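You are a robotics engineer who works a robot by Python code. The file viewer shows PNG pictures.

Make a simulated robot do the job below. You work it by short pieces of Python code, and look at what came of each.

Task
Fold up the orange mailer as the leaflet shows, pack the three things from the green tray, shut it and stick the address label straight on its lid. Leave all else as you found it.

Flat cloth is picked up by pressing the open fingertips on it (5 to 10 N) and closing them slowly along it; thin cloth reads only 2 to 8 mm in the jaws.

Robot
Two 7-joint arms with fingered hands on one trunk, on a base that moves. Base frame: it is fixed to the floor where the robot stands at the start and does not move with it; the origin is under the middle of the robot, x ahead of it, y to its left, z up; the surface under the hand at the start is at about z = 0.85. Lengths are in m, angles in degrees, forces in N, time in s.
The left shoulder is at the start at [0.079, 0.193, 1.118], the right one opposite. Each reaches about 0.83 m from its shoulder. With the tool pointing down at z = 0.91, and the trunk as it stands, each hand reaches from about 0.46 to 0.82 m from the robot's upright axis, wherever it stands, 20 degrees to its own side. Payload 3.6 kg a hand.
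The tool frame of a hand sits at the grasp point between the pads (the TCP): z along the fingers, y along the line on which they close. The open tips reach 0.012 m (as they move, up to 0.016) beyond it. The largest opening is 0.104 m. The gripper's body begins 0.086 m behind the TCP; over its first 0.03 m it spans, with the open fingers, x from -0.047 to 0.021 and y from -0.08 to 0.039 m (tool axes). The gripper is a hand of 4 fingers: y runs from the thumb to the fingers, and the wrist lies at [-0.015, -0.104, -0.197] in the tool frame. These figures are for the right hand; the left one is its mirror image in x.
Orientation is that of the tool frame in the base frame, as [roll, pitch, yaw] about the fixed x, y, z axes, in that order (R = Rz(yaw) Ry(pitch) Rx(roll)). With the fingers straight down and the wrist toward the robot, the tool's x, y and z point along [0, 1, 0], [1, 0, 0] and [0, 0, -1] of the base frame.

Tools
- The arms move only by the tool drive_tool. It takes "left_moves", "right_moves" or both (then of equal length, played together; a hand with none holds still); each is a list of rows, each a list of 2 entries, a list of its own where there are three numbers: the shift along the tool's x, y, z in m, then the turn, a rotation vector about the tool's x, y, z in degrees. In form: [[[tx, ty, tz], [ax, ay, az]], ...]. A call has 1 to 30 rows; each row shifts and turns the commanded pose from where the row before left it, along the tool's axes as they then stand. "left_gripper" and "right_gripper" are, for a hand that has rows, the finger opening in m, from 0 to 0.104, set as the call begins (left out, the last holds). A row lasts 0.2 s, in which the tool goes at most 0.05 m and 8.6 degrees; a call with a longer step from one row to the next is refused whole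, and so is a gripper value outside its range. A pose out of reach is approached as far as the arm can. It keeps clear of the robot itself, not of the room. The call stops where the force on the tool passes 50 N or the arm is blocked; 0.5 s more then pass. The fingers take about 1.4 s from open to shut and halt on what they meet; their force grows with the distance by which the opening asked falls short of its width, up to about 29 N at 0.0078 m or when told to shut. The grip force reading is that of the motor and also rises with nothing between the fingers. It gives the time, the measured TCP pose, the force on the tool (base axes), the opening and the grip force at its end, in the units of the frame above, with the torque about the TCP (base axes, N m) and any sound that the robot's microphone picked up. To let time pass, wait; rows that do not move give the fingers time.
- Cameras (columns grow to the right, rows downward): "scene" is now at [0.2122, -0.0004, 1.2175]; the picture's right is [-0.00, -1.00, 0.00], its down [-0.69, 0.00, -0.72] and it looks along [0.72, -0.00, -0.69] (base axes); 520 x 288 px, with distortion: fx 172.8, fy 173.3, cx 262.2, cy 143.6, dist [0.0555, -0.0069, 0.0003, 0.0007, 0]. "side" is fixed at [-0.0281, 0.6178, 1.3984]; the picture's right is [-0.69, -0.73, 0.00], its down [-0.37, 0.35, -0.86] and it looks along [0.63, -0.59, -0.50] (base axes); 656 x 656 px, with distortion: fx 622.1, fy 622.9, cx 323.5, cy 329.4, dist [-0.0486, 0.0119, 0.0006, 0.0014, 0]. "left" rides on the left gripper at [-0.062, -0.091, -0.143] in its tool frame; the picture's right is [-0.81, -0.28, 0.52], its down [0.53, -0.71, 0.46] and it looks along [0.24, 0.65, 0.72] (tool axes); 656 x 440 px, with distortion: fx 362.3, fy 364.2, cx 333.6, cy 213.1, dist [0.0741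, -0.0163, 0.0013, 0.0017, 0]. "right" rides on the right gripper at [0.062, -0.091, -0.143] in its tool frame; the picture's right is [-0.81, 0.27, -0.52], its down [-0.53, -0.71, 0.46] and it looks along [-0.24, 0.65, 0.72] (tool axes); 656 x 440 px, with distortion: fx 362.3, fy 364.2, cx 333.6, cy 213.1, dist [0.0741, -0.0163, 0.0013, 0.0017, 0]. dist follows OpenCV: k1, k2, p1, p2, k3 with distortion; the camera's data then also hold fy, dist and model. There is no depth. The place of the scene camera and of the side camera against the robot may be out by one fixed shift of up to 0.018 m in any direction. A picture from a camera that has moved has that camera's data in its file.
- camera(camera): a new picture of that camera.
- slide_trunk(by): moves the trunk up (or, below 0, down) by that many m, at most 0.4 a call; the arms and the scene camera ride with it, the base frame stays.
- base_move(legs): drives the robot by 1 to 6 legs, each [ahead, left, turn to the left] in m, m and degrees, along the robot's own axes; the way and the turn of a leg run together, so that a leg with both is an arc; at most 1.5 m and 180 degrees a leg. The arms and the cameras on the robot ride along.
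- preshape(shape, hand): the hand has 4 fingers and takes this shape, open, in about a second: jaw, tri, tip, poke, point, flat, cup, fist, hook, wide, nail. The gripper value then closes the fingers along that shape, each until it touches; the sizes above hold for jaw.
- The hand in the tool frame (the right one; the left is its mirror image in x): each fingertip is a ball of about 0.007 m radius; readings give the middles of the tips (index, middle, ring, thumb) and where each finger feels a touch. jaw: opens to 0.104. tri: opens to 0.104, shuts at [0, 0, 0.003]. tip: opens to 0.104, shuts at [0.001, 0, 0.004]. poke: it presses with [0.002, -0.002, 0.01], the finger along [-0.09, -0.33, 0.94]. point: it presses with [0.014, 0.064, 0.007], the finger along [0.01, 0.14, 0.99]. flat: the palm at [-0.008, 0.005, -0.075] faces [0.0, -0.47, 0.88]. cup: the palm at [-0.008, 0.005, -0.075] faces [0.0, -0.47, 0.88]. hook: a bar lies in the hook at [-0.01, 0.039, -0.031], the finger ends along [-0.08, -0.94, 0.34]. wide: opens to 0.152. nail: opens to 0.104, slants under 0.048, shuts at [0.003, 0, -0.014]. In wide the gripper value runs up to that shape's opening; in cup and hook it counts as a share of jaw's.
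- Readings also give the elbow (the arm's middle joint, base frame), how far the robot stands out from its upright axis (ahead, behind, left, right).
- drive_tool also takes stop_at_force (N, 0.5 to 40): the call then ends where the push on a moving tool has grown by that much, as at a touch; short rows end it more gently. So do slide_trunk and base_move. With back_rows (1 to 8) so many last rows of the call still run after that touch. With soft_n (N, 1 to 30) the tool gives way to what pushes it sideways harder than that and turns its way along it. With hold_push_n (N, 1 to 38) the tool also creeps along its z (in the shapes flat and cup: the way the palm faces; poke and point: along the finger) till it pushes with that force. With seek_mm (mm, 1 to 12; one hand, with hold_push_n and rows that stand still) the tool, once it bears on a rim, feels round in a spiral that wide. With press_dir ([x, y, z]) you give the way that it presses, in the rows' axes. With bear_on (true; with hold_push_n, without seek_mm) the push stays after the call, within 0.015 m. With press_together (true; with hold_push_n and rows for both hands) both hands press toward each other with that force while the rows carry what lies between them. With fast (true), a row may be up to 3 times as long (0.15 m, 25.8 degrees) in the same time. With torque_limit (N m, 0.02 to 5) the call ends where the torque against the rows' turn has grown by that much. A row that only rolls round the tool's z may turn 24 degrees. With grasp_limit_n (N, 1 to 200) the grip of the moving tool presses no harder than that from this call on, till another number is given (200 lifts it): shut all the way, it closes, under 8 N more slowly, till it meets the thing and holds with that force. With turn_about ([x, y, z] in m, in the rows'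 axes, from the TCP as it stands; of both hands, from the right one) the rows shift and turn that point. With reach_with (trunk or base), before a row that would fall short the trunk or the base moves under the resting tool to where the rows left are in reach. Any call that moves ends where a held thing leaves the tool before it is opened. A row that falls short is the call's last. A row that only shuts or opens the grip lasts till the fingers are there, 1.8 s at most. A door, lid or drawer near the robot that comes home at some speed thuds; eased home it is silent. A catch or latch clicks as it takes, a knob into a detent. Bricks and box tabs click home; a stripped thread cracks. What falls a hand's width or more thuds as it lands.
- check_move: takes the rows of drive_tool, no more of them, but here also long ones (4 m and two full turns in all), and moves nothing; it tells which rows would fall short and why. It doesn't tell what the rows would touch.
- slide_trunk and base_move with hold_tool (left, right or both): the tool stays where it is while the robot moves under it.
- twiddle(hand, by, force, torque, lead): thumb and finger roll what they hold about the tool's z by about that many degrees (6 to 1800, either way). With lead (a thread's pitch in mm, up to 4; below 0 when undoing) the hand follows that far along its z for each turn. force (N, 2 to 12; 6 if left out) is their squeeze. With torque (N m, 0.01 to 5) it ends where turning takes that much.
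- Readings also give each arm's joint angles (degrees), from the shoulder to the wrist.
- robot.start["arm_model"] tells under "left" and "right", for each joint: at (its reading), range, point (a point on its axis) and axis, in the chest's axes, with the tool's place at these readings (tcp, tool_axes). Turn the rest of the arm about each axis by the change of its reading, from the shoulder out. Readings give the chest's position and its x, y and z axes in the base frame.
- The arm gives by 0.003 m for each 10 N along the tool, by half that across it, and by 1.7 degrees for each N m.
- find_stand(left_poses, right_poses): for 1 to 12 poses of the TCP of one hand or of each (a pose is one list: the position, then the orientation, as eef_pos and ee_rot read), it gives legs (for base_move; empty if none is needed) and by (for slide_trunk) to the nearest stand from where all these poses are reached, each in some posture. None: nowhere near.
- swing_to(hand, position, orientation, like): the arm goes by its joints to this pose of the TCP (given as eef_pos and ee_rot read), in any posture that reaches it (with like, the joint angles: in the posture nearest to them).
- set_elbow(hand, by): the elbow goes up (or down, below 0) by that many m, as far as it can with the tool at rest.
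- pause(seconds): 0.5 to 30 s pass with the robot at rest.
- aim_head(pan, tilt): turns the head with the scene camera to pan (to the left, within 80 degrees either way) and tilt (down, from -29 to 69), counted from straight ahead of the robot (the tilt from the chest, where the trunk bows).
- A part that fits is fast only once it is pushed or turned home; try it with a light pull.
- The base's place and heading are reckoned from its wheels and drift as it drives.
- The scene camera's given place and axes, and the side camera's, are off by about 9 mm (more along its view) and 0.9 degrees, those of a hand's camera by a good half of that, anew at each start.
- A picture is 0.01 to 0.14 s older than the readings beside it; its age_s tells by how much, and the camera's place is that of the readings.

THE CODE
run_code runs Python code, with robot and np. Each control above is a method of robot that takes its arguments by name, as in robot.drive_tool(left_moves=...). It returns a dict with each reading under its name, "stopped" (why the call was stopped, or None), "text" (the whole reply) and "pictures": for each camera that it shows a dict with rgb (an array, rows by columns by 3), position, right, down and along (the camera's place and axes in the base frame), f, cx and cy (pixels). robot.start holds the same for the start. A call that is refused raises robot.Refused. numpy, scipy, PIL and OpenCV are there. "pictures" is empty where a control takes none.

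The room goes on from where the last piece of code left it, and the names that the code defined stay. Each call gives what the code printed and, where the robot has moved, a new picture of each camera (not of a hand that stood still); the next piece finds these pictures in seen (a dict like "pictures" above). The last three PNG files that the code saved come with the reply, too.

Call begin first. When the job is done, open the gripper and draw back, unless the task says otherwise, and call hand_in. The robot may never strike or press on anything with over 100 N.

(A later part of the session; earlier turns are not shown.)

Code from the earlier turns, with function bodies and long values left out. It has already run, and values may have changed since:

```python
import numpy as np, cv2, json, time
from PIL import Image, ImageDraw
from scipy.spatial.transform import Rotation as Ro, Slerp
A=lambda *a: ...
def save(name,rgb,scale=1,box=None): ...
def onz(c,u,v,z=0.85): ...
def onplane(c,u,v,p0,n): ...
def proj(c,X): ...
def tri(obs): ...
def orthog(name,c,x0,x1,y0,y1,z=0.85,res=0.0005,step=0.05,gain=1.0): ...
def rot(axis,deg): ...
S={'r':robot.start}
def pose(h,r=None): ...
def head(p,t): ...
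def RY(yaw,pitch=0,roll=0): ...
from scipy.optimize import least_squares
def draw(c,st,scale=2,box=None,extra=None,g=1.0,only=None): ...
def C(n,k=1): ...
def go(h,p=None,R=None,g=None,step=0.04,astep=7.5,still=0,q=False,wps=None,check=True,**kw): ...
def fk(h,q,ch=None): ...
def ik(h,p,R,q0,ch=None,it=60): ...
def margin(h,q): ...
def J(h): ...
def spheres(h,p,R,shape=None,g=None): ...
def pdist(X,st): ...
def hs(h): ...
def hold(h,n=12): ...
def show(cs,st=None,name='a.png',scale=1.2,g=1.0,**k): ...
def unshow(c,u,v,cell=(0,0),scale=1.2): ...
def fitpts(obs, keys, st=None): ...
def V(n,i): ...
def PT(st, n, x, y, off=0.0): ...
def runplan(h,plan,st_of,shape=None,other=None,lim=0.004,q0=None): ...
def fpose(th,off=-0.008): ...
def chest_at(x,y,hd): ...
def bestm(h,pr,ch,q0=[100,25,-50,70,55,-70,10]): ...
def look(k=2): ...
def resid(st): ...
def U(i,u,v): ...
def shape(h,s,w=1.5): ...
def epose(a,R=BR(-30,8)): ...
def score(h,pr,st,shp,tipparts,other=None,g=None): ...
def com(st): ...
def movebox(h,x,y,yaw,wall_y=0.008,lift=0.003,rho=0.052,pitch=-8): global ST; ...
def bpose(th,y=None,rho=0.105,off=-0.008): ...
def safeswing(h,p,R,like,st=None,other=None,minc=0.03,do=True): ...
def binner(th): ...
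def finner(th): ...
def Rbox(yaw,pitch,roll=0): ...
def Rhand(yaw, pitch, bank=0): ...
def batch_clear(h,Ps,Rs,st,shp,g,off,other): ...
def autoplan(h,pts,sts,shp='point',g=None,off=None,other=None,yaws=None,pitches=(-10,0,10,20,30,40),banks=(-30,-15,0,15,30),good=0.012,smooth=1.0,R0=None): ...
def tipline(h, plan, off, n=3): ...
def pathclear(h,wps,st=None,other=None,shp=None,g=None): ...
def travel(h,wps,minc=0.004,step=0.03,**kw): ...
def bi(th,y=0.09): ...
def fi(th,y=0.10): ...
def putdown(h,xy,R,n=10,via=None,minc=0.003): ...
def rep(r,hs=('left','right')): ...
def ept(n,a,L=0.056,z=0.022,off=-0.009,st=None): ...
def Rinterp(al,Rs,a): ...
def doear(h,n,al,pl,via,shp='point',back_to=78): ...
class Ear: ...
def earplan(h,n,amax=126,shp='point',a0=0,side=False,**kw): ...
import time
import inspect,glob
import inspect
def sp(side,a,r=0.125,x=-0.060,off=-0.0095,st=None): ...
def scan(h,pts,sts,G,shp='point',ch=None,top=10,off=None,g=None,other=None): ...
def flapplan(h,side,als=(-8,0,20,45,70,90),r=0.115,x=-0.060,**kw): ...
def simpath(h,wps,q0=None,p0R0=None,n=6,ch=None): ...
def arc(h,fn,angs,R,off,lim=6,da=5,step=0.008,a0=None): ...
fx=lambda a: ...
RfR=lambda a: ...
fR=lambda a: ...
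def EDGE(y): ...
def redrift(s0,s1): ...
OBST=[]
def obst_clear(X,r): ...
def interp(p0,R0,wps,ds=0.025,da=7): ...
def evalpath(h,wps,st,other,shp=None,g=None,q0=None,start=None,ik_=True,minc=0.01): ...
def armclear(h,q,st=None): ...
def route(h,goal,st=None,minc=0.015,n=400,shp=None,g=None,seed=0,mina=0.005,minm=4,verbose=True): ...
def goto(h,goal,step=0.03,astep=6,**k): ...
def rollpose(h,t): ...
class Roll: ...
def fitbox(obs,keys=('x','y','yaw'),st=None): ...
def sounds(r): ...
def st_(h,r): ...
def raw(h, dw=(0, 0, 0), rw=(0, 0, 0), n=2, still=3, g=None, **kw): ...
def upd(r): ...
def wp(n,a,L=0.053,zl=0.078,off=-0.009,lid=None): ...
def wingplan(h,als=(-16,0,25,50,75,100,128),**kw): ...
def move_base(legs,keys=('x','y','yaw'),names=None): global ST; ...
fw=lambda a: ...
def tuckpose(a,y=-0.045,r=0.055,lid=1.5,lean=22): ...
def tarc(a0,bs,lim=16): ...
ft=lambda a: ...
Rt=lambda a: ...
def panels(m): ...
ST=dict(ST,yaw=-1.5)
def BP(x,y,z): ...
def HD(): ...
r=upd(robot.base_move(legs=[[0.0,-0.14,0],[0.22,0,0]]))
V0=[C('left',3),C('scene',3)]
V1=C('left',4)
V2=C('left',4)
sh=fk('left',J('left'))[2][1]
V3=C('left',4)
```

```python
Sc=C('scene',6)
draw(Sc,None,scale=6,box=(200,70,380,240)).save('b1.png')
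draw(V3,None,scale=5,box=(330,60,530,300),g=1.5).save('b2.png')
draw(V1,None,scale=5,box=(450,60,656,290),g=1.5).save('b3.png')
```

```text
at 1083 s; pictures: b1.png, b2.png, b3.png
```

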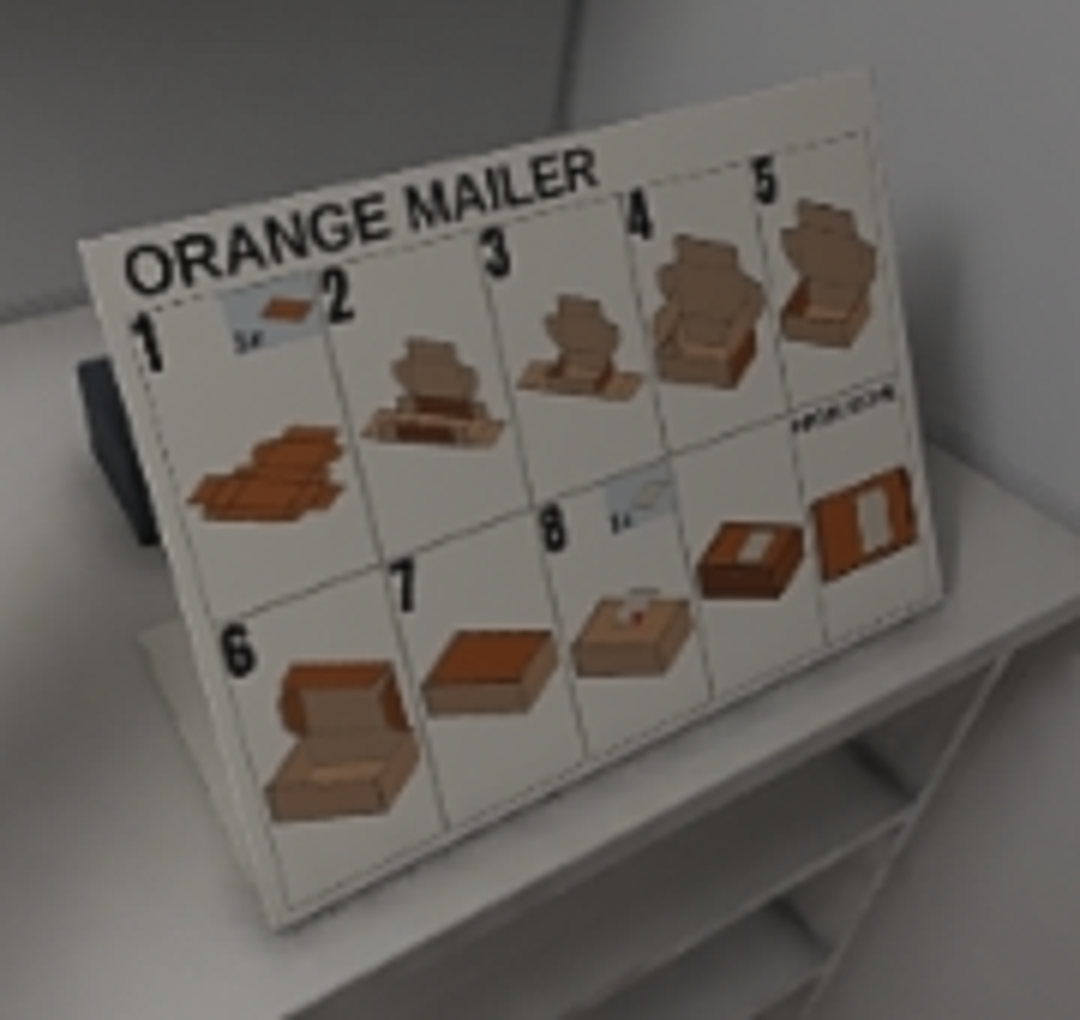

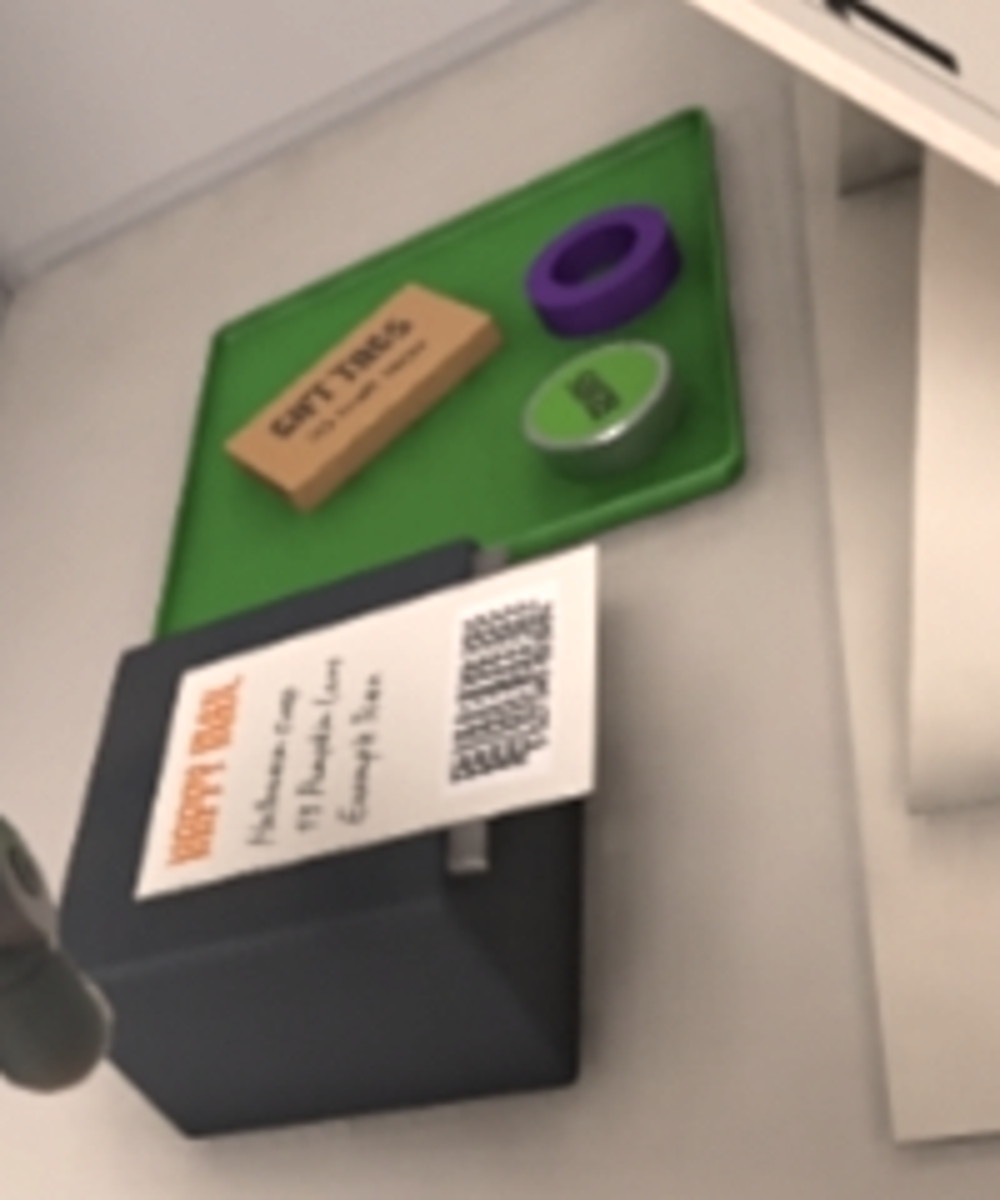

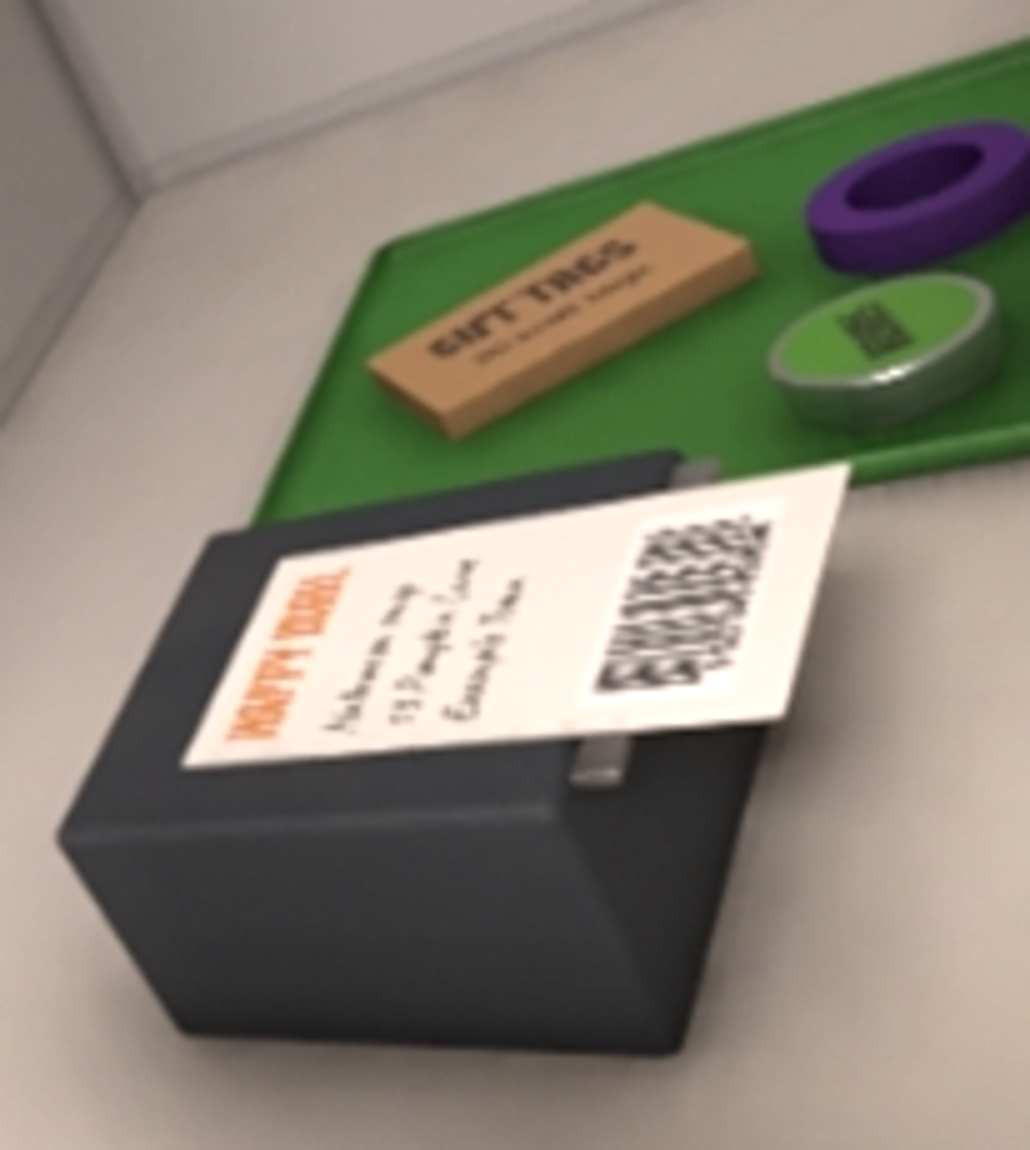

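```python
s_=lambda u,v:(200+(u+0.5)/6-0.5,70+(v+0.5)/6-0.5)
a_=lambda u,v:(330+(u+0.5)/5-0.5,60+(v+0.5)/5-0.5)
b_=lambda u,v:(450+(u+0.5)/5-0.5,60+(v+0.5)/5-0.5)
def T2(*o):
    try: return tri([(c,*uv) for c,uv in o])
    except Exception: return tri([(c,uv) for c,uv in o])
print('leaf TL',T2((Sc,s_(82,240)),(V3,(445,44.5)),(V0[0],(441,3))))
print('leaf BL',onz(Sc,*s_(280,930),0.851),'BR',onz(Sc,*s_(942,600),0.851),'TR at1.11',onz(Sc,*s_(868,68),1.11))
print('base back-left',onz(V3,*a_(897,1140),0.851),onz(Sc,*s_(137,637),0.851),'gusset',onz(V3,*a_(910,808),0.852))
for n,pa,pb in [('label BL',(137,897),(183,767)),('label BR',(186,675),(282,557)),('label FR',(596,546),(851,464)),('label FL',(595,791),(783,716)),('disp top BR',(122,655),(210,540)),('tags a',(226,446),(368,363)),('tags b',(411,285),(650,203)),('tags c',(494,320),(748,243)),('tags d',(292,487),(441,410))]:
    print(n,T2((V3,a_(*pa)),(V1,b_(*pb))))
print('disp foot',onz(V3,*a_(190,1136),0.85),onz(V3,*a_(578,1082),0.85),onz(V1,*b_(185,1034),0.85),onz(V1,*b_(682,1054),0.85))
print('tin top',T2((V3,a_(597,393)),(V1,b_(882,331))),'roll top',T2((V3,a_(597,255)),(V1,b_(918,177))))
for z in (0.868,0.873): print(z,onz(V3,*a_(597,393),z),onz(V3,*a_(597,255),z),onz(V1,*b_(882,331),z))
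print('tray',[onz(V3,*a_(*p),0.858).round(3) for p in((740,470),(705,110),(215,335))])
```

```text
leaf TL (array([ 0.5307, -0.3764,  1.1113]), [0.0025, 0.0018, 0.0023])
leaf BL [ 0.3804 -0.3722  0.851 ] BR [ 0.3633 -0.7919  0.851 ] TR at1.11 [ 0.5182 -0.8038  1.11  ]
base back-left [ 0.5703 -0.375   0.851 ] [ 0.5701 -0.3758  0.851 ] gusset [ 0.5562 -0.4588  0.852 ]
label BL (array([ 0.7297, -0.4436,  0.9069]), [0.0002, 0.0002])
label BR (array([ 0.7192, -0.5131,  0.9159]), [0.0002, 0.0002])
label FR (array([ 0.6038, -0.5144,  0.91  ]), [0.0001, 0.0001])
label FL (array([ 0.6061, -0.4329,  0.9116]), [0.0003, 0.0003])
disp top BR (array([ 0.7558, -0.5504,  0.9016]), [0.0003, 0.0003])
tags a (array([ 0.78  , -0.7422,  0.8364]), [0.0002, 0.0002])
tags b (array([ 0.6981, -0.7875,  0.8422]), [0.0004, 0.0004])
tags c (array([ 0.663 , -0.7352,  0.8454]), [0.0007, 0.0007])
tags d (array([ 0.7469, -0.6994,  0.8351]), [0.0, 0.0])
disp foot [ 0.7436 -0.4083  0.85  ] [ 0.6362 -0.4028  0.85  ] [ 0.743  -0.4049  0.85  ] [ 0.6359 -0.4006  0.85  ]
tin top (array([ 0.6277, -0.6756,  0.8401]), [0.0001, 0.0001]) roll top (array([ 0.6252, -0.7516,  0.8426]), [0.0001, 0.0001])
0.868 [ 0.6176 -0.6357  0.868 ] [ 0.616  -0.7095  0.868 ] [ 0.6177 -0.6308  0.868 ]
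0.873 [ 0.6158 -0.6285  0.873 ] [ 0.6142 -0.7013  0.873 ] [ 0.6159 -0.6228  0.873 ]
tray [array([ 0.582, -0.589,  0.858]), array([ 0.58 , -0.785,  0.858]), array([ 0.779, -0.79 ,  0.858])]
at 1083 s; pictures: none, as the robot has not moved
```

```python
c=C('side',3); pts=fk('left',J('left'))[2]
print([np.round(p,3) for p in pts], np.linalg.norm(pts[3]-pts[1]),np.linalg.norm(pts[5]-pts[3]))
im=draw(c,None,scale=3,box=(340,50,656,340),g=1.3); d=ImageDraw.Draw(im)
def circ(X,r,col=(0,255,255)):
    u=(proj(c,X)[0]+0.5-A(340,50))*3; rr=r/np.dot(X-A(c['position']),A(c['along']))*622*3; d.ellipse([u[0]-rr,u[1]-rr,u[0]+rr,u[1]+rr],outline=col)
for s in np.linspace(0,1,6): circ(pts[3]+(pts[5]-pts[3])*s,np.interp(s,[0,0.3,0.7,1],[0.055,0.065,0.06,0.04]))
for s in (0.4,0.7): circ(pts[1]+(pts[3]-pts[1])*s,0.05,(0,255,0))
im.save('b1.png')
```

```text
[array([ 0.031, -0.102,  1.193]), array([ 0.031, -0.034,  1.193]), array([ 0.118, -0.011,  1.164]), array([0.33 , 0.025, 1.118]), array([ 0.417, -0.004,  1.149]), array([ 0.559, -0.095,  1.247]), array([ 0.575, -0.135,  1.213])] 0.31336285950187615 0.2894154554510032
at 1083 s; pictures: b1.png
```

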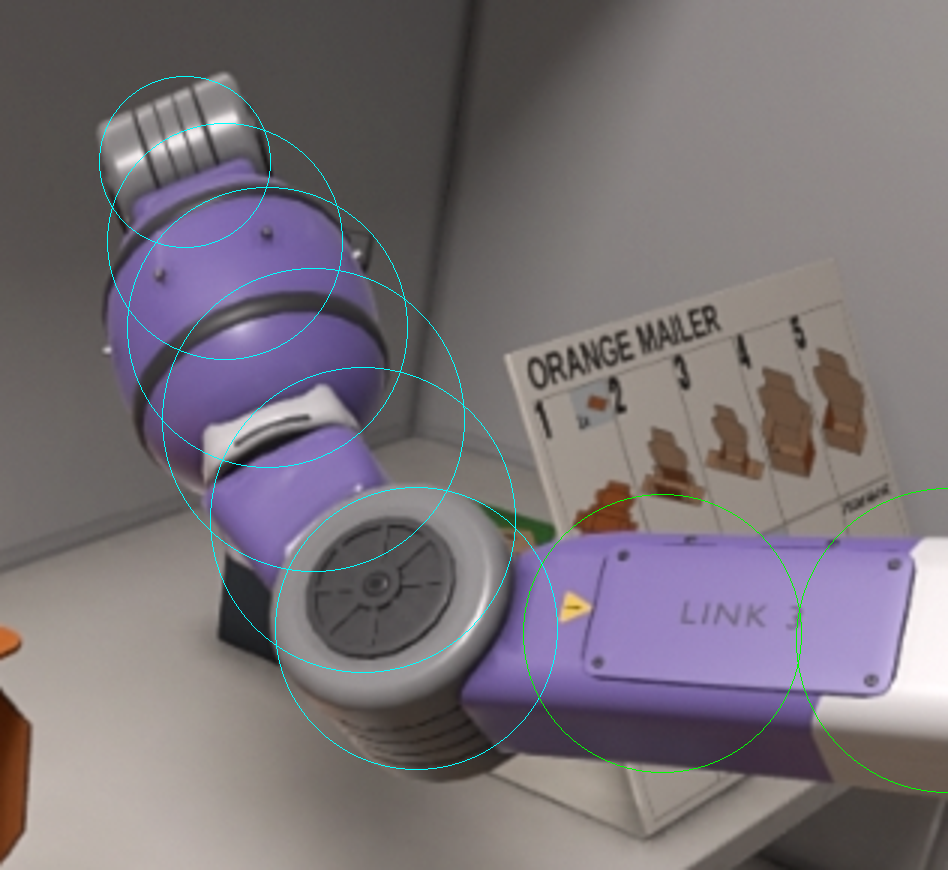

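```python
print(chest_at(0,0,0))
src='''
def tri_dist(X,a,b,c):
    n=np.cross(b-a,c-a); n/=np.linalg.norm(n); h=(X-a)@n; Pp=X-h[:,None]*n; ins=np.ones(len(X),bool); d=np.full(len(X),9.)
    for u,v in((a,b),(b,c),(c,a)):
        ins&=(np.cross(v-u,Pp-u)@n)>=0; t=np.clip((X-u)@(v-u)/((v-u)@(v-u)),0,1); d=np.minimum(d,np.linalg.norm(X-u-t[:,None]*(v-u),axis=1))
    return np.where(ins,np.abs(h),d)
LEAF=dict(BL=A(0.380,-0.372,0.851),BR=A(0.363,-0.792,0.851),TL=A(0.531,-0.376,1.111),TR=A(0.516,-0.80,1.111))
GUS=[(A(0.38,-0.459,0.851),A(0.557,-0.459,0.851),A(0.50,-0.459,1.06)),(A(0.37,-0.71,0.851),A(0.547,-0.71,0.851),A(0.49,-0.71,1.06))]
DISP=(A(0.689,-0.463,0.881),A(0.057,0.061,0.031)); LAB=(A(0.62,-0.47,0.911),A(0.017,0.04,0.002))
RT=[np.eye(3),np.zeros(3)]   # room map -> present odometry
def room_d(X,label=True):
    X=(X-RT[1])@RT[0]; L=LEAF
    D=dict(leaf=np.minimum(tri_dist(X,L['BL'],L['BR'],L['TR']),tri_dist(X,L['BL'],L['TR'],L['TL']))-0.003,
     gus=np.minimum(tri_dist(X,*GUS[0]),tri_dist(X,*GUS[1]))-0.002,
     disp=np.linalg.norm(np.maximum(np.abs(X-DISP[0])-DISP[1],0),axis=1),
     wall=np.minimum(0.92-X[:,0],X[:,1]+0.91),
     shelf=np.hypot(np.maximum(0.66-X[:,0],0),np.maximum(1.43-X[:,2],0)))
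    if label: D['label']=np.linalg.norm(np.maximum(np.abs(X-LAB[0])-LAB[1],0),axis=1)
    return D
def obst_clear(X,r): return np.min(list(room_d(X).values()),0)-r
def armsph(pts):
    s=A(0.3,0.45,0.6,0.8,1.0)
    X=np.vstack([np.linspace(pts[1],pts[3],6)[1:-1],pts[3],(pts[3]+pts[4])/2,pts[4],pts[4]+s[:,None]*(pts[5]-pts[4])])
    return X,A(0.055,0.055,0.055,0.055,0.06,0.048,0.045,0.06,0.061,0.06,0.05,0.045)
def armclear(h,q,st=None,ch=None):
    X,r=armsph(fk(h,q,ch)[2])
    d=np.min([v for v in pdist(X,st or ST).values()],0); t=np.hypot(np.maximum(EDGE(X[:,1])-X[:,0],0),np.maximum(X[:,2]-0.85,0))
    return min((np.minimum(d,t)-r).min(),obst_clear(X,r).min())
def allclear(h,q,shp,g,ch=None,det=False):
    p,R,pts=fk(h,q,ch)[:3]; Xa,ra=armsph(pts); Xh,rh,nm=spheres(h,p,R,shp,g); X=np.vstack([Xa,Xh]); r=np.r_[ra,rh]; D=room_d(X)
    if det:
        nm=['arm%d'%i for i in range(len(ra))]+list(nm); return {k:(round(1000*(v-r).min()),nm[(v-r).argmin()]) for k,v in D.items() if (v-r).min()<0.08}
    return np.min(list(D.values()),0)-r
'''
open('lib10.py','w').write(src); exec(src); OBST[:]=[1]
print(allclear('left',J('left'),'jaw',0.02,det=True))
```

```text
(array([ 0.0464, -0.0049,  1.2013]), array([[ 0.898 , -0.0003,  0.44  ],
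       [ 0.0004,  1.    ,  0.0002],
       [-0.44  ,  0.    ,  0.898 ]]))
{}
at 1083 s; pictures: none, as the robot has not moved
```

```python
def chest(x,y,hd,z):
    ox=np.interp(z,[1.127,1.2,1.304],[0.056,0.0445,-0.007]); t=np.interp(z,[1.127,1.2,1.304],[31.5,26.1,10.3]); Rz=rot([0,0,1],hd)
    return A(x,y,0)+Rz@A(ox,0,z),Rz@rot([0,1,0],t)
RNG=np.array(robot.start['arm_model']['left']['range'])
def optq(h,P,R,ch,q0,shp='jaw',g=0.06,good=0.05,wyaw=None,tilt=0.0,skip=None):
    # posture with the most room; tilt: allowed lean of the tool (weight)
    def f(q):
        p,Rr,pts=fk(h,q,ch)[:3]; rv=np.degrees(Ro.from_matrix(Rr@R.T).as_rotvec())
        w=A(1,1,1)*3.0 if not tilt else A(tilt,tilt,wyaw or 3.0)
        c=allclear(h,q,shp,g,ch); n=12; m=np.minimum(q-RNG[:,0],RNG[:,1]-q)
        return np.r_[(p-P)*5000,rv*w,np.maximum(good-c[:n],0)*300,np.maximum(0.025-c[n:],0)*200,np.maximum(20-m,0)*0.4]
    s=least_squares(f,np.clip(q0,RNG[:,0]+1,RNG[:,1]-1),bounds=(RNG[:,0],RNG[:,1]),x_scale=30,max_nfev=60); q=s.x; p,Rr,pts=fk(h,q,ch)[:3]
    return q,np.linalg.norm(p-P),np.degrees(np.linalg.norm(Ro.from_matrix(Rr@R.T).as_rotvec())),s.cost
ITEM=dict(roll=(A(0.616,-0.707,0.864),-115),tin=(A(0.617,-0.632,0.864),-110),tags=(A(0.711,-0.70,0.863),-54))
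t0=time.time()
for (bx_,by_,hd_,z_) in [(0.03,-0.45,-90,1.30),(0.03,-0.35,-90,1.30),(0.03,-0.25,-90,1.30),(0.03,-0.45,-90,1.2)]:
    ch=chest(bx_,by_,hd_,z_); print((bx_,by_,hd_,z_))
    for n,(P,yw) in ITEM.items():
        best=None
        for q0 in (A(60,100,-20,70,0,-30,0),A(90,60,-70,70,0,-50,0),A(20,100,20,70,60,-30,0)):
            r_=optq('left',P,RY(yw,0,0),ch,q0)
            if best is None or r_[3]<best[3]: best=r_
        q=best[0]; print('  ',n,q.round(),'err %.3f %.1f'%best[1:3],'m%d'%margin('left',q),fk('left',q,ch)[2][3].round(2),allclear('left',q,'jaw',0.06,ch,True))
print(time.time()-t0)
```

```text
(0.03, -0.45, -90, 1.3)
   roll [-24.  91. -24.  67.   4.  38.  66.] err 0.000 0.0 m42 [ 0.53 -0.48  1.28] {'leaf': (48, 'arm7'), 'gus': (47, 'itip')}
   tin [  2.  98. -69.  76.  38.  40.  41.] err 0.000 0.0 m48 [ 0.54 -0.48  1.31] {'leaf': (48, 'arm8'), 'gus': (60, 'itip'), 'disp': (65, 'thbase'), 'label': (74, 'cam')}
   tags [-36.  98. -24.  72.  98.   9.  34.] err 0.000 0.2 m29 [ 0.53 -0.51  1.3 ] {'leaf': (45, 'arm8'), 'gus': (79, 'cam')}
(0.03, -0.35, -90, 1.3)
   roll [ 52.  76. -81.  50. 156. -43. -91.] err 0.000 0.4 m8 [ 0.52 -0.44  1.22] {'leaf': (29, 'arm7'), 'gus': (47, 'itip')}
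   tin [  83.   88. -127.   67.    1.   34.   74.] err 0.000 0.3 m19 [ 0.53 -0.39  1.27] {'leaf': (41, 'arm7'), 'gus': (60, 'itip'), 'disp': (65, 'thbase'), 'label': (74, 'cam')}
   tags [  84.   78. -128.   57.  122.   -8.    4.] err 0.000 0.7 m19 [ 0.52 -0.44  1.25] {'leaf': (33, 'arm7')}
(0.03, -0.25, -90, 1.3)
   roll [  78.   56. -131.   26.   12.   45.   81.] err 0.001 5.9 m15 [ 0.47 -0.44  1.2 ] {'leaf': (-6, 'arm7'), 'gus': (49, 'itip')}
   tin [  82.   71. -128.   47.    4.   40.   82.] err 0.000 0.4 m18 [ 0.51 -0.38  1.24] {'leaf': (25, 'arm7'), 'gus': (60, 'itip'), 'disp': (65, 'thbase'), 'label': (74, 'cam')}
   tags [  76.   57. -125.   27.  150.  -16.  -15.] err 0.001 2.8 m13 [ 0.47 -0.43  1.2 ] {'leaf': (-6, 'arm7'), 'gus': (60, 'arm7')}
(0.03, -0.45, -90, 1.2)
   roll [  86.  111. -101.   85.  155.  -43.  -91.] err 0.000 0.6 m9 [ 0.52 -0.44  1.23] {'leaf': (33, 'arm7'), 'gus': (47, 'itip')}
   tin [ 22. 117. -83.  90.  46.  50.  35.] err 0.000 0.3 m30 [ 0.51 -0.52  1.31] {'leaf': (42, 'arm8'), 'gus': (60, 'itip'), 'disp': (65, 'thbase'), 'label': (74, 'cam')}
   tags [ 20. 115. -70.  89.  84.  15.  51.] err 0.000 0.5 m31 [ 0.52 -0.53  1.3 ] {'leaf': (40, 'arm8'), 'gus': (80, 'cam')}
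41.81085562705994
at 1083 s; pictures: none, as the robot has not moved
```

```python
def simq(h,q0,wps,ch=None,shp='jaw',g=0.06):
    q=A(q0); p0,R0=fk(h,q,ch)[:2]; out=[]
    for w in wps:
        Ps,Rs=interp(p0,R0,[w]); m=99; ca=9; chh=9
        for p,R in zip(Ps,Rs):
            q,e=ik(h,p,R,q,ch=ch); m=min(m,margin(h,q) if e<1e-3 else -99); c=allclear(h,q,shp,g,ch); ca=min(ca,c[:12].min()); chh=min(chh,c[12:].min())
        out.append((round(m),round(ca*1000),round(chh*1000))); p0,R0=w
    return out,q
t0=time.time()
for (bx_,by_,hd_,z_) in [(0.02,-0.42,-90,1.30),(0.02,-0.47,-90,1.30)]:
    ch=chest(bx_,by_,hd_,z_); print((bx_,by_,hd_,z_))
    P,yw=ITEM['roll']
    for q0 in (A(-24,91,-24,67,4,38,66),A(83,88,-127,67,1,34,74),A(30,92,-80,67,4,38,66)):
        q=optq('left',P,RY(yw,0,0),ch,q0)[0]
        w=[(A(0.63,-0.70,0.98),RY(yw,0,0)),(A(0.66,-0.5,0.98),RY(-95,0,0)),(A(0.66,-0.30,0.98),RY(-60,0,0)),(A(0.66,-0.28,0.865),RY(-60,0,0))]
        o_,q1=simq('left',q,w,ch); print('  ',q.round(),o_,q1.round())
print(time.time()-t0)
```

```text
(0.02, -0.42, -90, 1.3)
   [  81.   85. -127.   59.    3.   41.   70.] [(21, 51, 54), (17, 81, 47), (-99, 83, 35), (2, 137, 70)] [ 102.  142. -144.   66.   -4.   36.   75.]
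   [  81.   85. -127.   59.    3.   41.   70.] [(20, 51, 54), (17, 81, 47), (-99, 83, 35), (2, 137, 70)] [ 102.  142. -144.   66.   -4.   36.   75.]
   [  81.   85. -127.   59.    3.   41.   70.] [(20, 51, 54), (17, 81, 47), (-99, 83, 35), (2, 137, 70)] [ 102.  142. -144.   66.   -4.   36.   75.]
(0.02, -0.47, -90, 1.3)
   [-46.  98. -16.  66.  28.  43.  51.] [(29, 59, 54), (30, 76, 47), (7, 75, 35), (7, 2, 70)] [ -13.   69. -138.   55.  125.   90.   46.]
   [-12.  92. -40.  66.  11.  40.  61.] [(33, 58, 54), (31, 73, 47), (1, 75, 35), (1, -3, 70)] [ -10.   68. -143.   55.  128.   92.   47.]
   [-37.  95. -20.  66.  19.  41.  56.] [(30, 59, 54), (30, 76, 47), (5, 75, 35), (5, 0, 70)] [ -12.   69. -139.   55.  126.   91.   46.]
10.102834224700928
at 1083 s; pictures: none, as the robot has not moved
```

```python
goto('left',(A(0.45,-0.05,1.12),RY(-40,20,0)))
r=upd(robot.base_move(legs=[[-0.17,0,0],[0,0.13,0]])); print(r['robot x, y, heading'],r['stopped'])
r=upd(robot.slide_trunk(by=0.10)); print(r['chest position'],pose('left')[0],r['stands out'])
r=upd(robot.base_move(legs=[[0,0,-90-r['robot x, y, heading'][2]]])); print(r['robot x, y, heading'],r['stopped'],pose('left')[0],r['stands out'])
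head(60,35); print(J('left'))
```

```text
Traceback (most recent call last):
  File "code181", line 1, in <module>
    goto('left',(A(0.45,-0.05,1.12),RY(-40,20,0)))
    ~~~~^^^^^^^^^^^^^^^^^^^^^^^^^^^^^^^^^^^^^^^^^^
TypeError: chest() missing 4 required positional arguments: 'x', 'y', 'hd', and 'z'
at 1083 s; pictures: none, as the robot has not moved
```

```python
chestf=chest
def chest(r=None):
    r=r or S['r']; return A(r['chest position']),A(r['chest axes']).T
goto('left',(A(0.45,-0.05,1.12),RY(-40,20,0)))
r=upd(robot.base_move(legs=[[-0.17,0,0],[0,0.13,0]])); print(r['robot x, y, heading'],r['stopped'])
r=upd(robot.slide_trunk(by=0.10)); print(r['chest position'],pose('left')[0],r['stands out'])
r=upd(robot.base_move(legs=[[0,0,-90-r['robot x, y, heading'][2]]])); print(r['robot x, y, heading'],r['stopped'],pose('left')[0],r['stands out'])
head(60,35); print(J('left'))
```

```text
route 1 wps, margin 18 arm 65 hand 121 mm [ 69.  58. -15. 125.  78. -73.   9.]
[-0.2057, -0.0929, -1.0] None
[-0.2072, -0.0944, 1.304] [0.2868 0.0801 1.219 ] [0.539, 0.26, 0.519, 0.425]
[-0.1982, -0.0926, -87.2] None [ 0.0033 -0.57    1.2205] [0.539, 0.26, 0.519, 0.425]
[ 61.   54.7 -24.4 114.7  76.4 -70.    4.2]
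at 1096 s; pictures: scene, right, left, side
```

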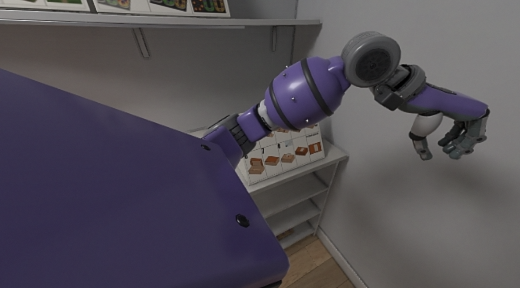

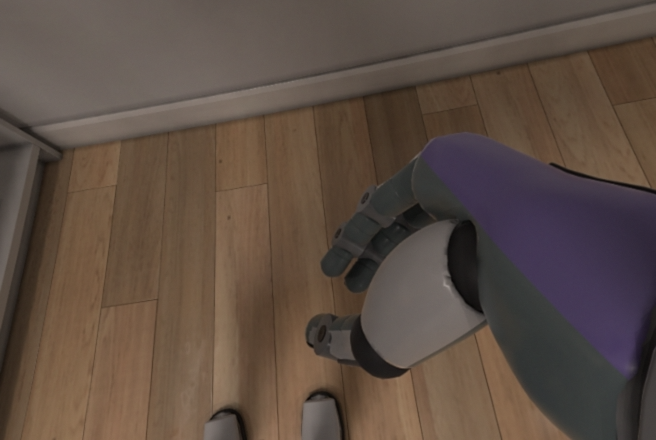

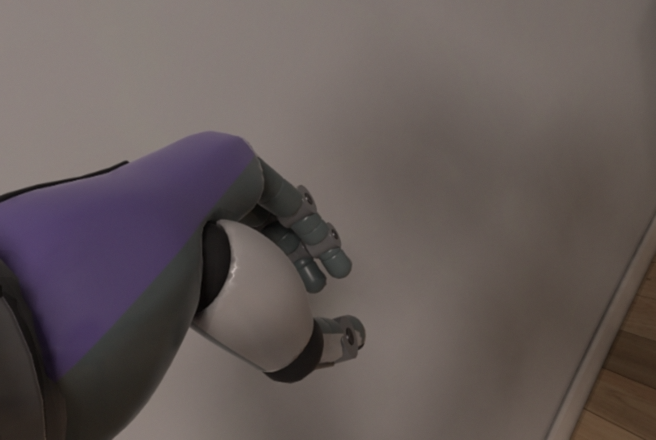

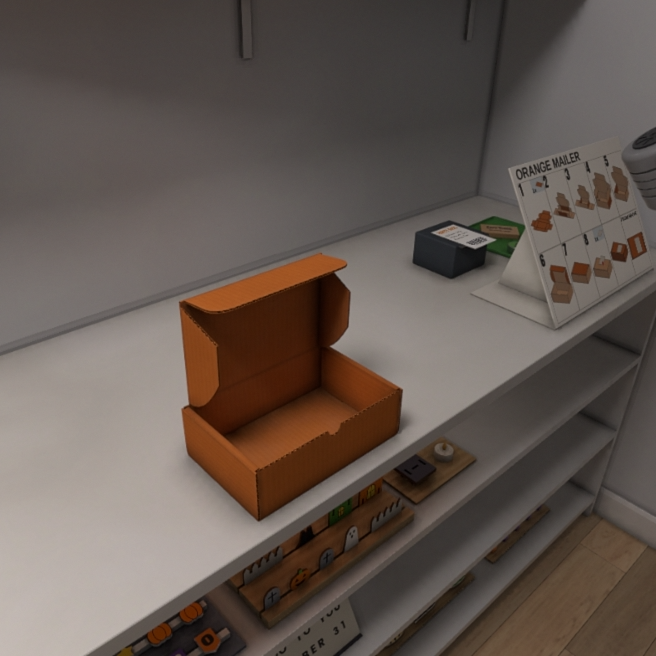

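```python
head(10,69); c=C('scene',2); save('b1.png',c['rgb'],2)
bx,by,hd=S['r']['robot x, y, heading']
cr=C('right',2)
for uv in [(225,408),(318,392),(60,158),(35,300)]: print(uv,onz(cr,*uv,0.05).round(3),onz(cr,*uv,0.0).round(3))
```

```text
(225, 408) [-0.121 -0.187  0.05 ] [-0.1   -0.183  0.   ]
(318, 392) [-0.308 -0.193  0.05 ] [-0.298 -0.19   0.   ]
(60, 158) [ 0.329 -0.835  0.05 ] [ 0.379 -0.872  0.   ]
(35, 300) [ 0.327 -0.462  0.05 ] [ 0.378 -0.475  0.   ]
at 1098 s; pictures: scene, side, b1.png
```

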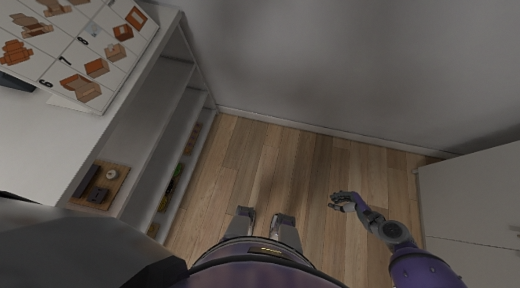

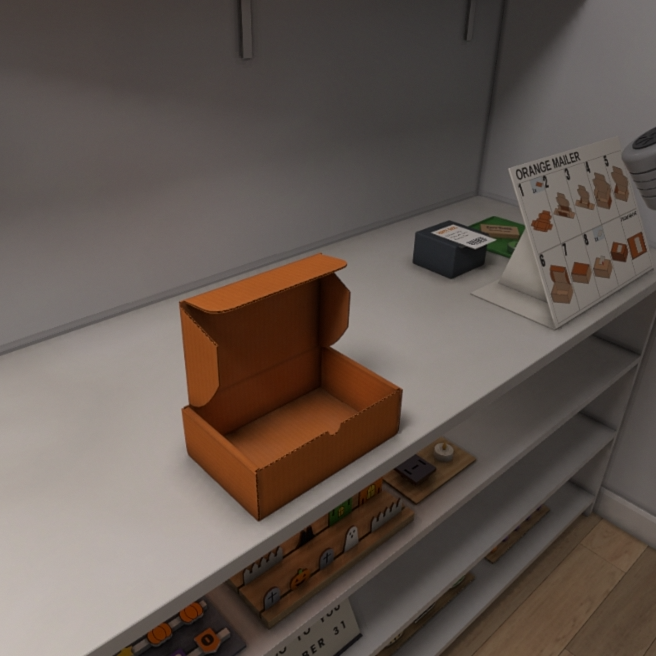

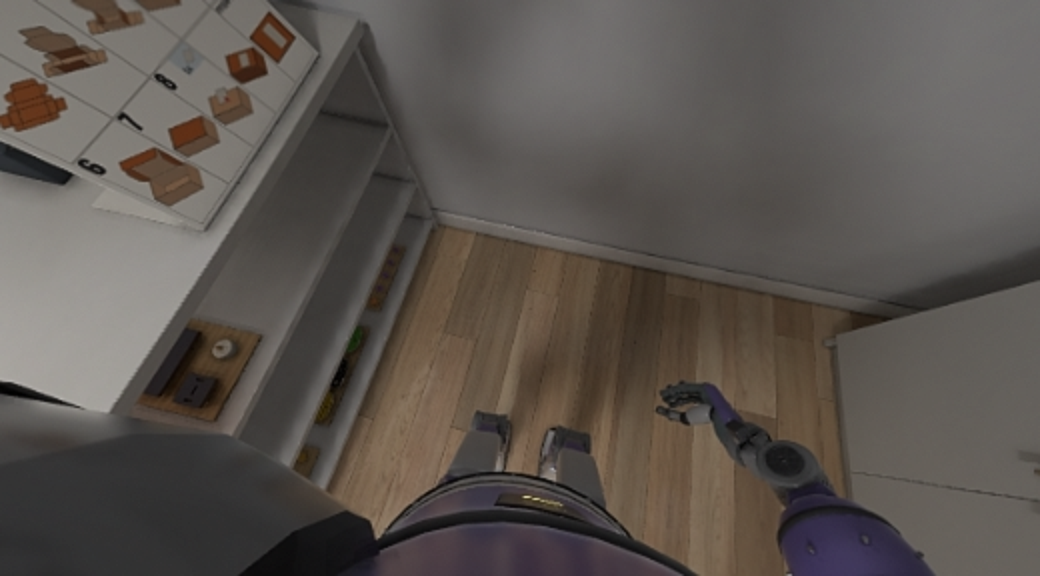

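```python
head(70,40)
r=upd(robot.base_move(legs=[[-0.08,0,-91.3-HD()]])); print(r['robot x, y, heading'])
# choose posture at the pick stance, then carry it here
chS=chestf(0.06,-0.47,-91.3,1.304); sols=[]
for q0 in (A(-24,91,-24,67,4,38,66),A(83,88,-127,67,1,34,74),A(30,92,-80,67,4,38,66)):
    q=optq('left',ITEM['roll'][0],RY(-115,0,0),chS,q0)[0]
    w=[(A(0.66,-0.64,1.0),RY(-105,0,0)),(A(0.625,-0.64,0.98),RY(-110,0,0)),(ITEM['tin'][0],RY(-110,0,0)),(A(0.66,-0.64,1.0),RY(-105,0,0)),(A(0.70,-0.70,0.98),RY(-54,0,0)),(ITEM['tags'][0],RY(-54,0,0))]
    o_,q1=simq('left',q,w,chS); qc=simq('left',q,w[:1],chS)[1]; print(q.round(),o_,qc.round(),q1.round()); sols.append(qc)
```

```text
[-0.2027, -0.0161, -91.6]
[-25.  99. -39.  78.  37.  36.  42.] [(25, 42, 54), (25, 48, 46), (29, 59, 40), (25, 43, 52), (24, 44, 39), (28, 58, 35)] [-12. 122. -75.  90.  61.  55.  36.] [-23. 101. -44.  83. 123.  17.  12.]
[  81.   97. -127.   78.    0.   31.   66.] [(25, 68, 54), (26, 77, 46), (10, 50, 40), (18, 61, 52), (27, 56, 39), (30, 55, 35)] [  67.  121. -101.   90.  -19.   39.   90.] [  60.   97. -111.   83.  -23.   -8.  142.]
[ 28.  95. -82.  78.  16.  32.  55.] [(28, 43, 54), (28, 50, 46), (32, 56, 40), (28, 44, 52), (28, 46, 39), (13, 52, 35)] [ 29. 119. -88.  90.  26.  40.  57.] [  90.  100. -134.   83.   16.   -7.   97.]
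at 1101 s; pictures: scene, right, left, side
```

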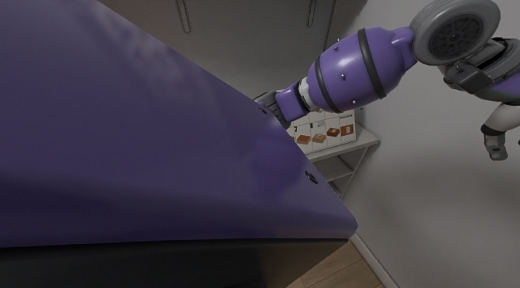

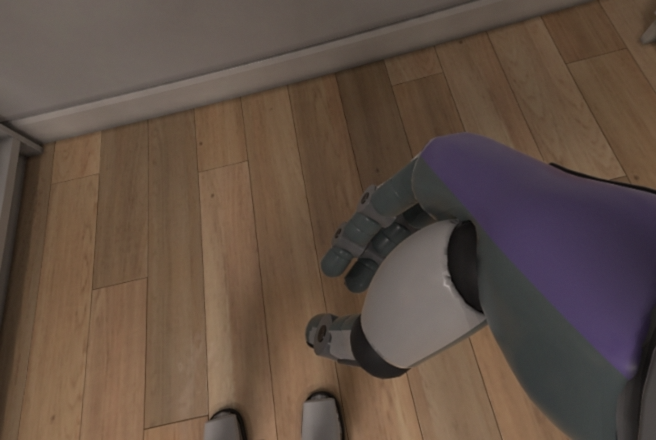

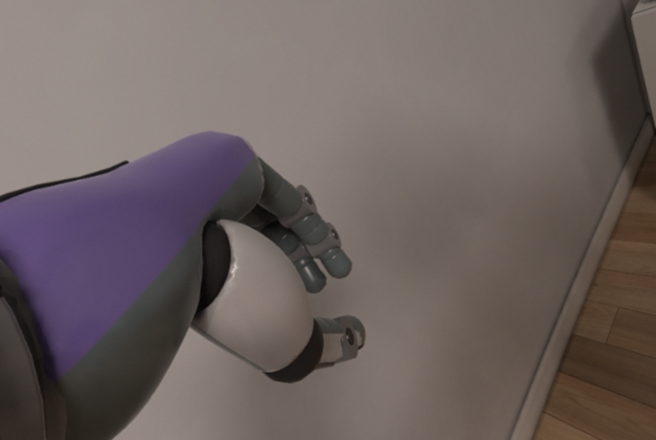

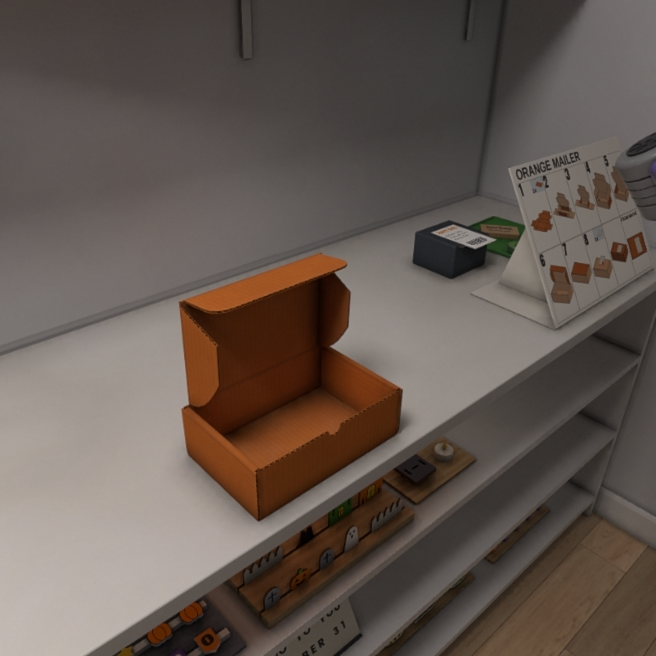

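```python
head(50,0); Sa=C('scene',4); save('b1.png',Sa['rgb'],2)
sd=C('side',1)
```

```text
at 1102 s; pictures: scene, side, b1.png
```

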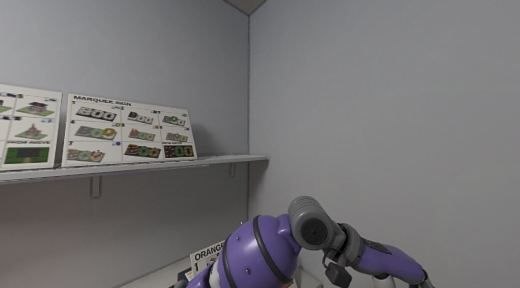

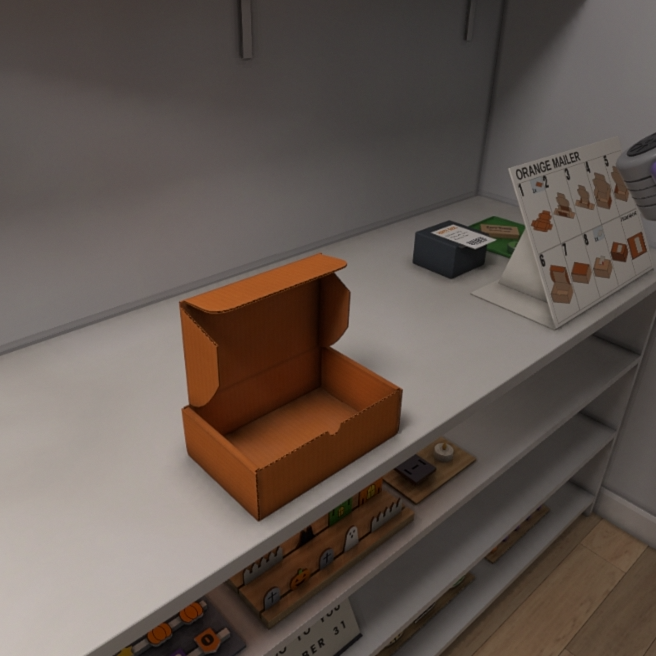

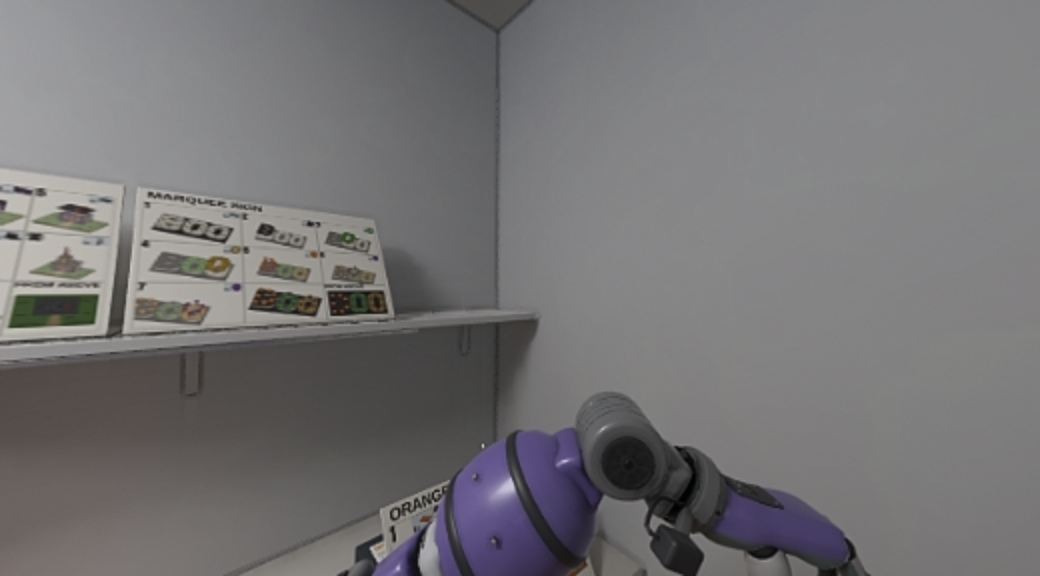

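```python
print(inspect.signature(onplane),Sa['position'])
def ray(c,u,v):
    X=onz(c,u,v,0.0); o=A(c['position']); d=X-o; d/=np.linalg.norm(d)
    if d@A(c['along'])<0: d=-d
    return o,d
def hit(c,u,v,ax,val):
    o,d=ray(c,u,v); return o+d*(val-o[ax])/d[ax]
print('corner top',hit(Sa,269,157,1,-0.92),'bottom',hit(Sa,269,160.5,1,-0.92),'wall corner',hit(Sa,249,155,1,-0.92))
z=hit(Sa,269,157,1,-0.92)[2]
for uv in [(100,167),(0,174),(200,161)]: print(hit(Sa,*uv,0,0.70))
print('bracket',hit(Sa,96,197,0,0.93),hit(Sa,232,177,0,0.92))
print('lamp',hit(Sa,0,185,0,0.72),hit(Sa,207,166,0,0.71))
```

```text
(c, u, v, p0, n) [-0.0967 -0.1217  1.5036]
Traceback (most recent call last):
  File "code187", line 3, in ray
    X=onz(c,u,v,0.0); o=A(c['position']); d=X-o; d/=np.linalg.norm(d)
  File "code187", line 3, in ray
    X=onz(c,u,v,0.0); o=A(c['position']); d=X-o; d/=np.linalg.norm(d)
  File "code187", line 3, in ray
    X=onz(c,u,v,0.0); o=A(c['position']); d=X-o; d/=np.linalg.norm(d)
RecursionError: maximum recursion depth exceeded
at 1102 s; pictures: none, as the robot has not moved
```

```python
import ast
def restore(name):
    for f in sorted(glob.glob('lib*.py')):
        t=open(f).read()
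        for n in ast.parse(t).body:
            if isinstance(n,ast.FunctionDef) and n.name==name: exec(ast.get_source_segment(t,n),globals()); print('restored',name,'from',f)
restore('ray')
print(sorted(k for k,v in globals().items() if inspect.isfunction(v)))
def hit(c,u,v,ax,val):
    n=np.zeros(3); n[ax]=1; return onplane(c,u,v,n*val,n)
print('corner top',hit(Sa,269,157,1,-0.92),'bottom',hit(Sa,269,160.5,1,-0.92),'wall corner',hit(Sa,249,155,1,-0.92))
for uv in [(100,167),(0,174),(200,161)]: print(hit(Sa,*uv,0,0.70))
print('bracket',hit(Sa,96,197,0,0.93),hit(Sa,232,177,0,0.92))
print('lamp',hit(Sa,0,185,0,0.72),hit(Sa,207,166,0,0.71))
```

```text
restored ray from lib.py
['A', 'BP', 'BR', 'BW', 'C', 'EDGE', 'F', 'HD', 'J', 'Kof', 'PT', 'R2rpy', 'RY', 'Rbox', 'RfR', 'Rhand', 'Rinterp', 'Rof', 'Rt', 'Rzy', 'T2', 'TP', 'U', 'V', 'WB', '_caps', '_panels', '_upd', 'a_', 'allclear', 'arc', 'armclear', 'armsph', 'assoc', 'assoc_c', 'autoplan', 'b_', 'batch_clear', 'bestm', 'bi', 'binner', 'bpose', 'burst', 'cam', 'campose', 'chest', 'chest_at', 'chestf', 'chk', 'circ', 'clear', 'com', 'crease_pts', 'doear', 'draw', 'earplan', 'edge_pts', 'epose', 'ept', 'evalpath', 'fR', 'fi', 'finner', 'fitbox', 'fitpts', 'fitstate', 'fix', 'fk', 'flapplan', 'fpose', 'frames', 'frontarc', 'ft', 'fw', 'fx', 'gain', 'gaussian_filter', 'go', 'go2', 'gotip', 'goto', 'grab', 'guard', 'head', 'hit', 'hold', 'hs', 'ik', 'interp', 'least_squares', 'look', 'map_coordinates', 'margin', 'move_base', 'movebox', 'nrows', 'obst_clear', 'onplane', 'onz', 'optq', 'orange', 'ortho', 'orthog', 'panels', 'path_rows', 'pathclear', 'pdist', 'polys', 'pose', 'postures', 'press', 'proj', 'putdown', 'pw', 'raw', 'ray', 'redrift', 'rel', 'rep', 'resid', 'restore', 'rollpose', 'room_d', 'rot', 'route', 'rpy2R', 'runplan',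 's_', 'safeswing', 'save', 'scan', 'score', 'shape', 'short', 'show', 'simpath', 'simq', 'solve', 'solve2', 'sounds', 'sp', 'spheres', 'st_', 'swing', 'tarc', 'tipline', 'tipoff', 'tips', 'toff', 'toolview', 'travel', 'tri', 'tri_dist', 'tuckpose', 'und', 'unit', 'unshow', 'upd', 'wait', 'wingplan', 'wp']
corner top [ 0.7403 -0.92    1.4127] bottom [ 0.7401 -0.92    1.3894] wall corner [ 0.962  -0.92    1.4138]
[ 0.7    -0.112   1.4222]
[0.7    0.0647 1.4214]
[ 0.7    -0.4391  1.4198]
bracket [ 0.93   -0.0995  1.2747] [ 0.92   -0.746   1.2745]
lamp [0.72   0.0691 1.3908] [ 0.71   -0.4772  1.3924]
at 1102 s; pictures: none, as the robot has not moved
```

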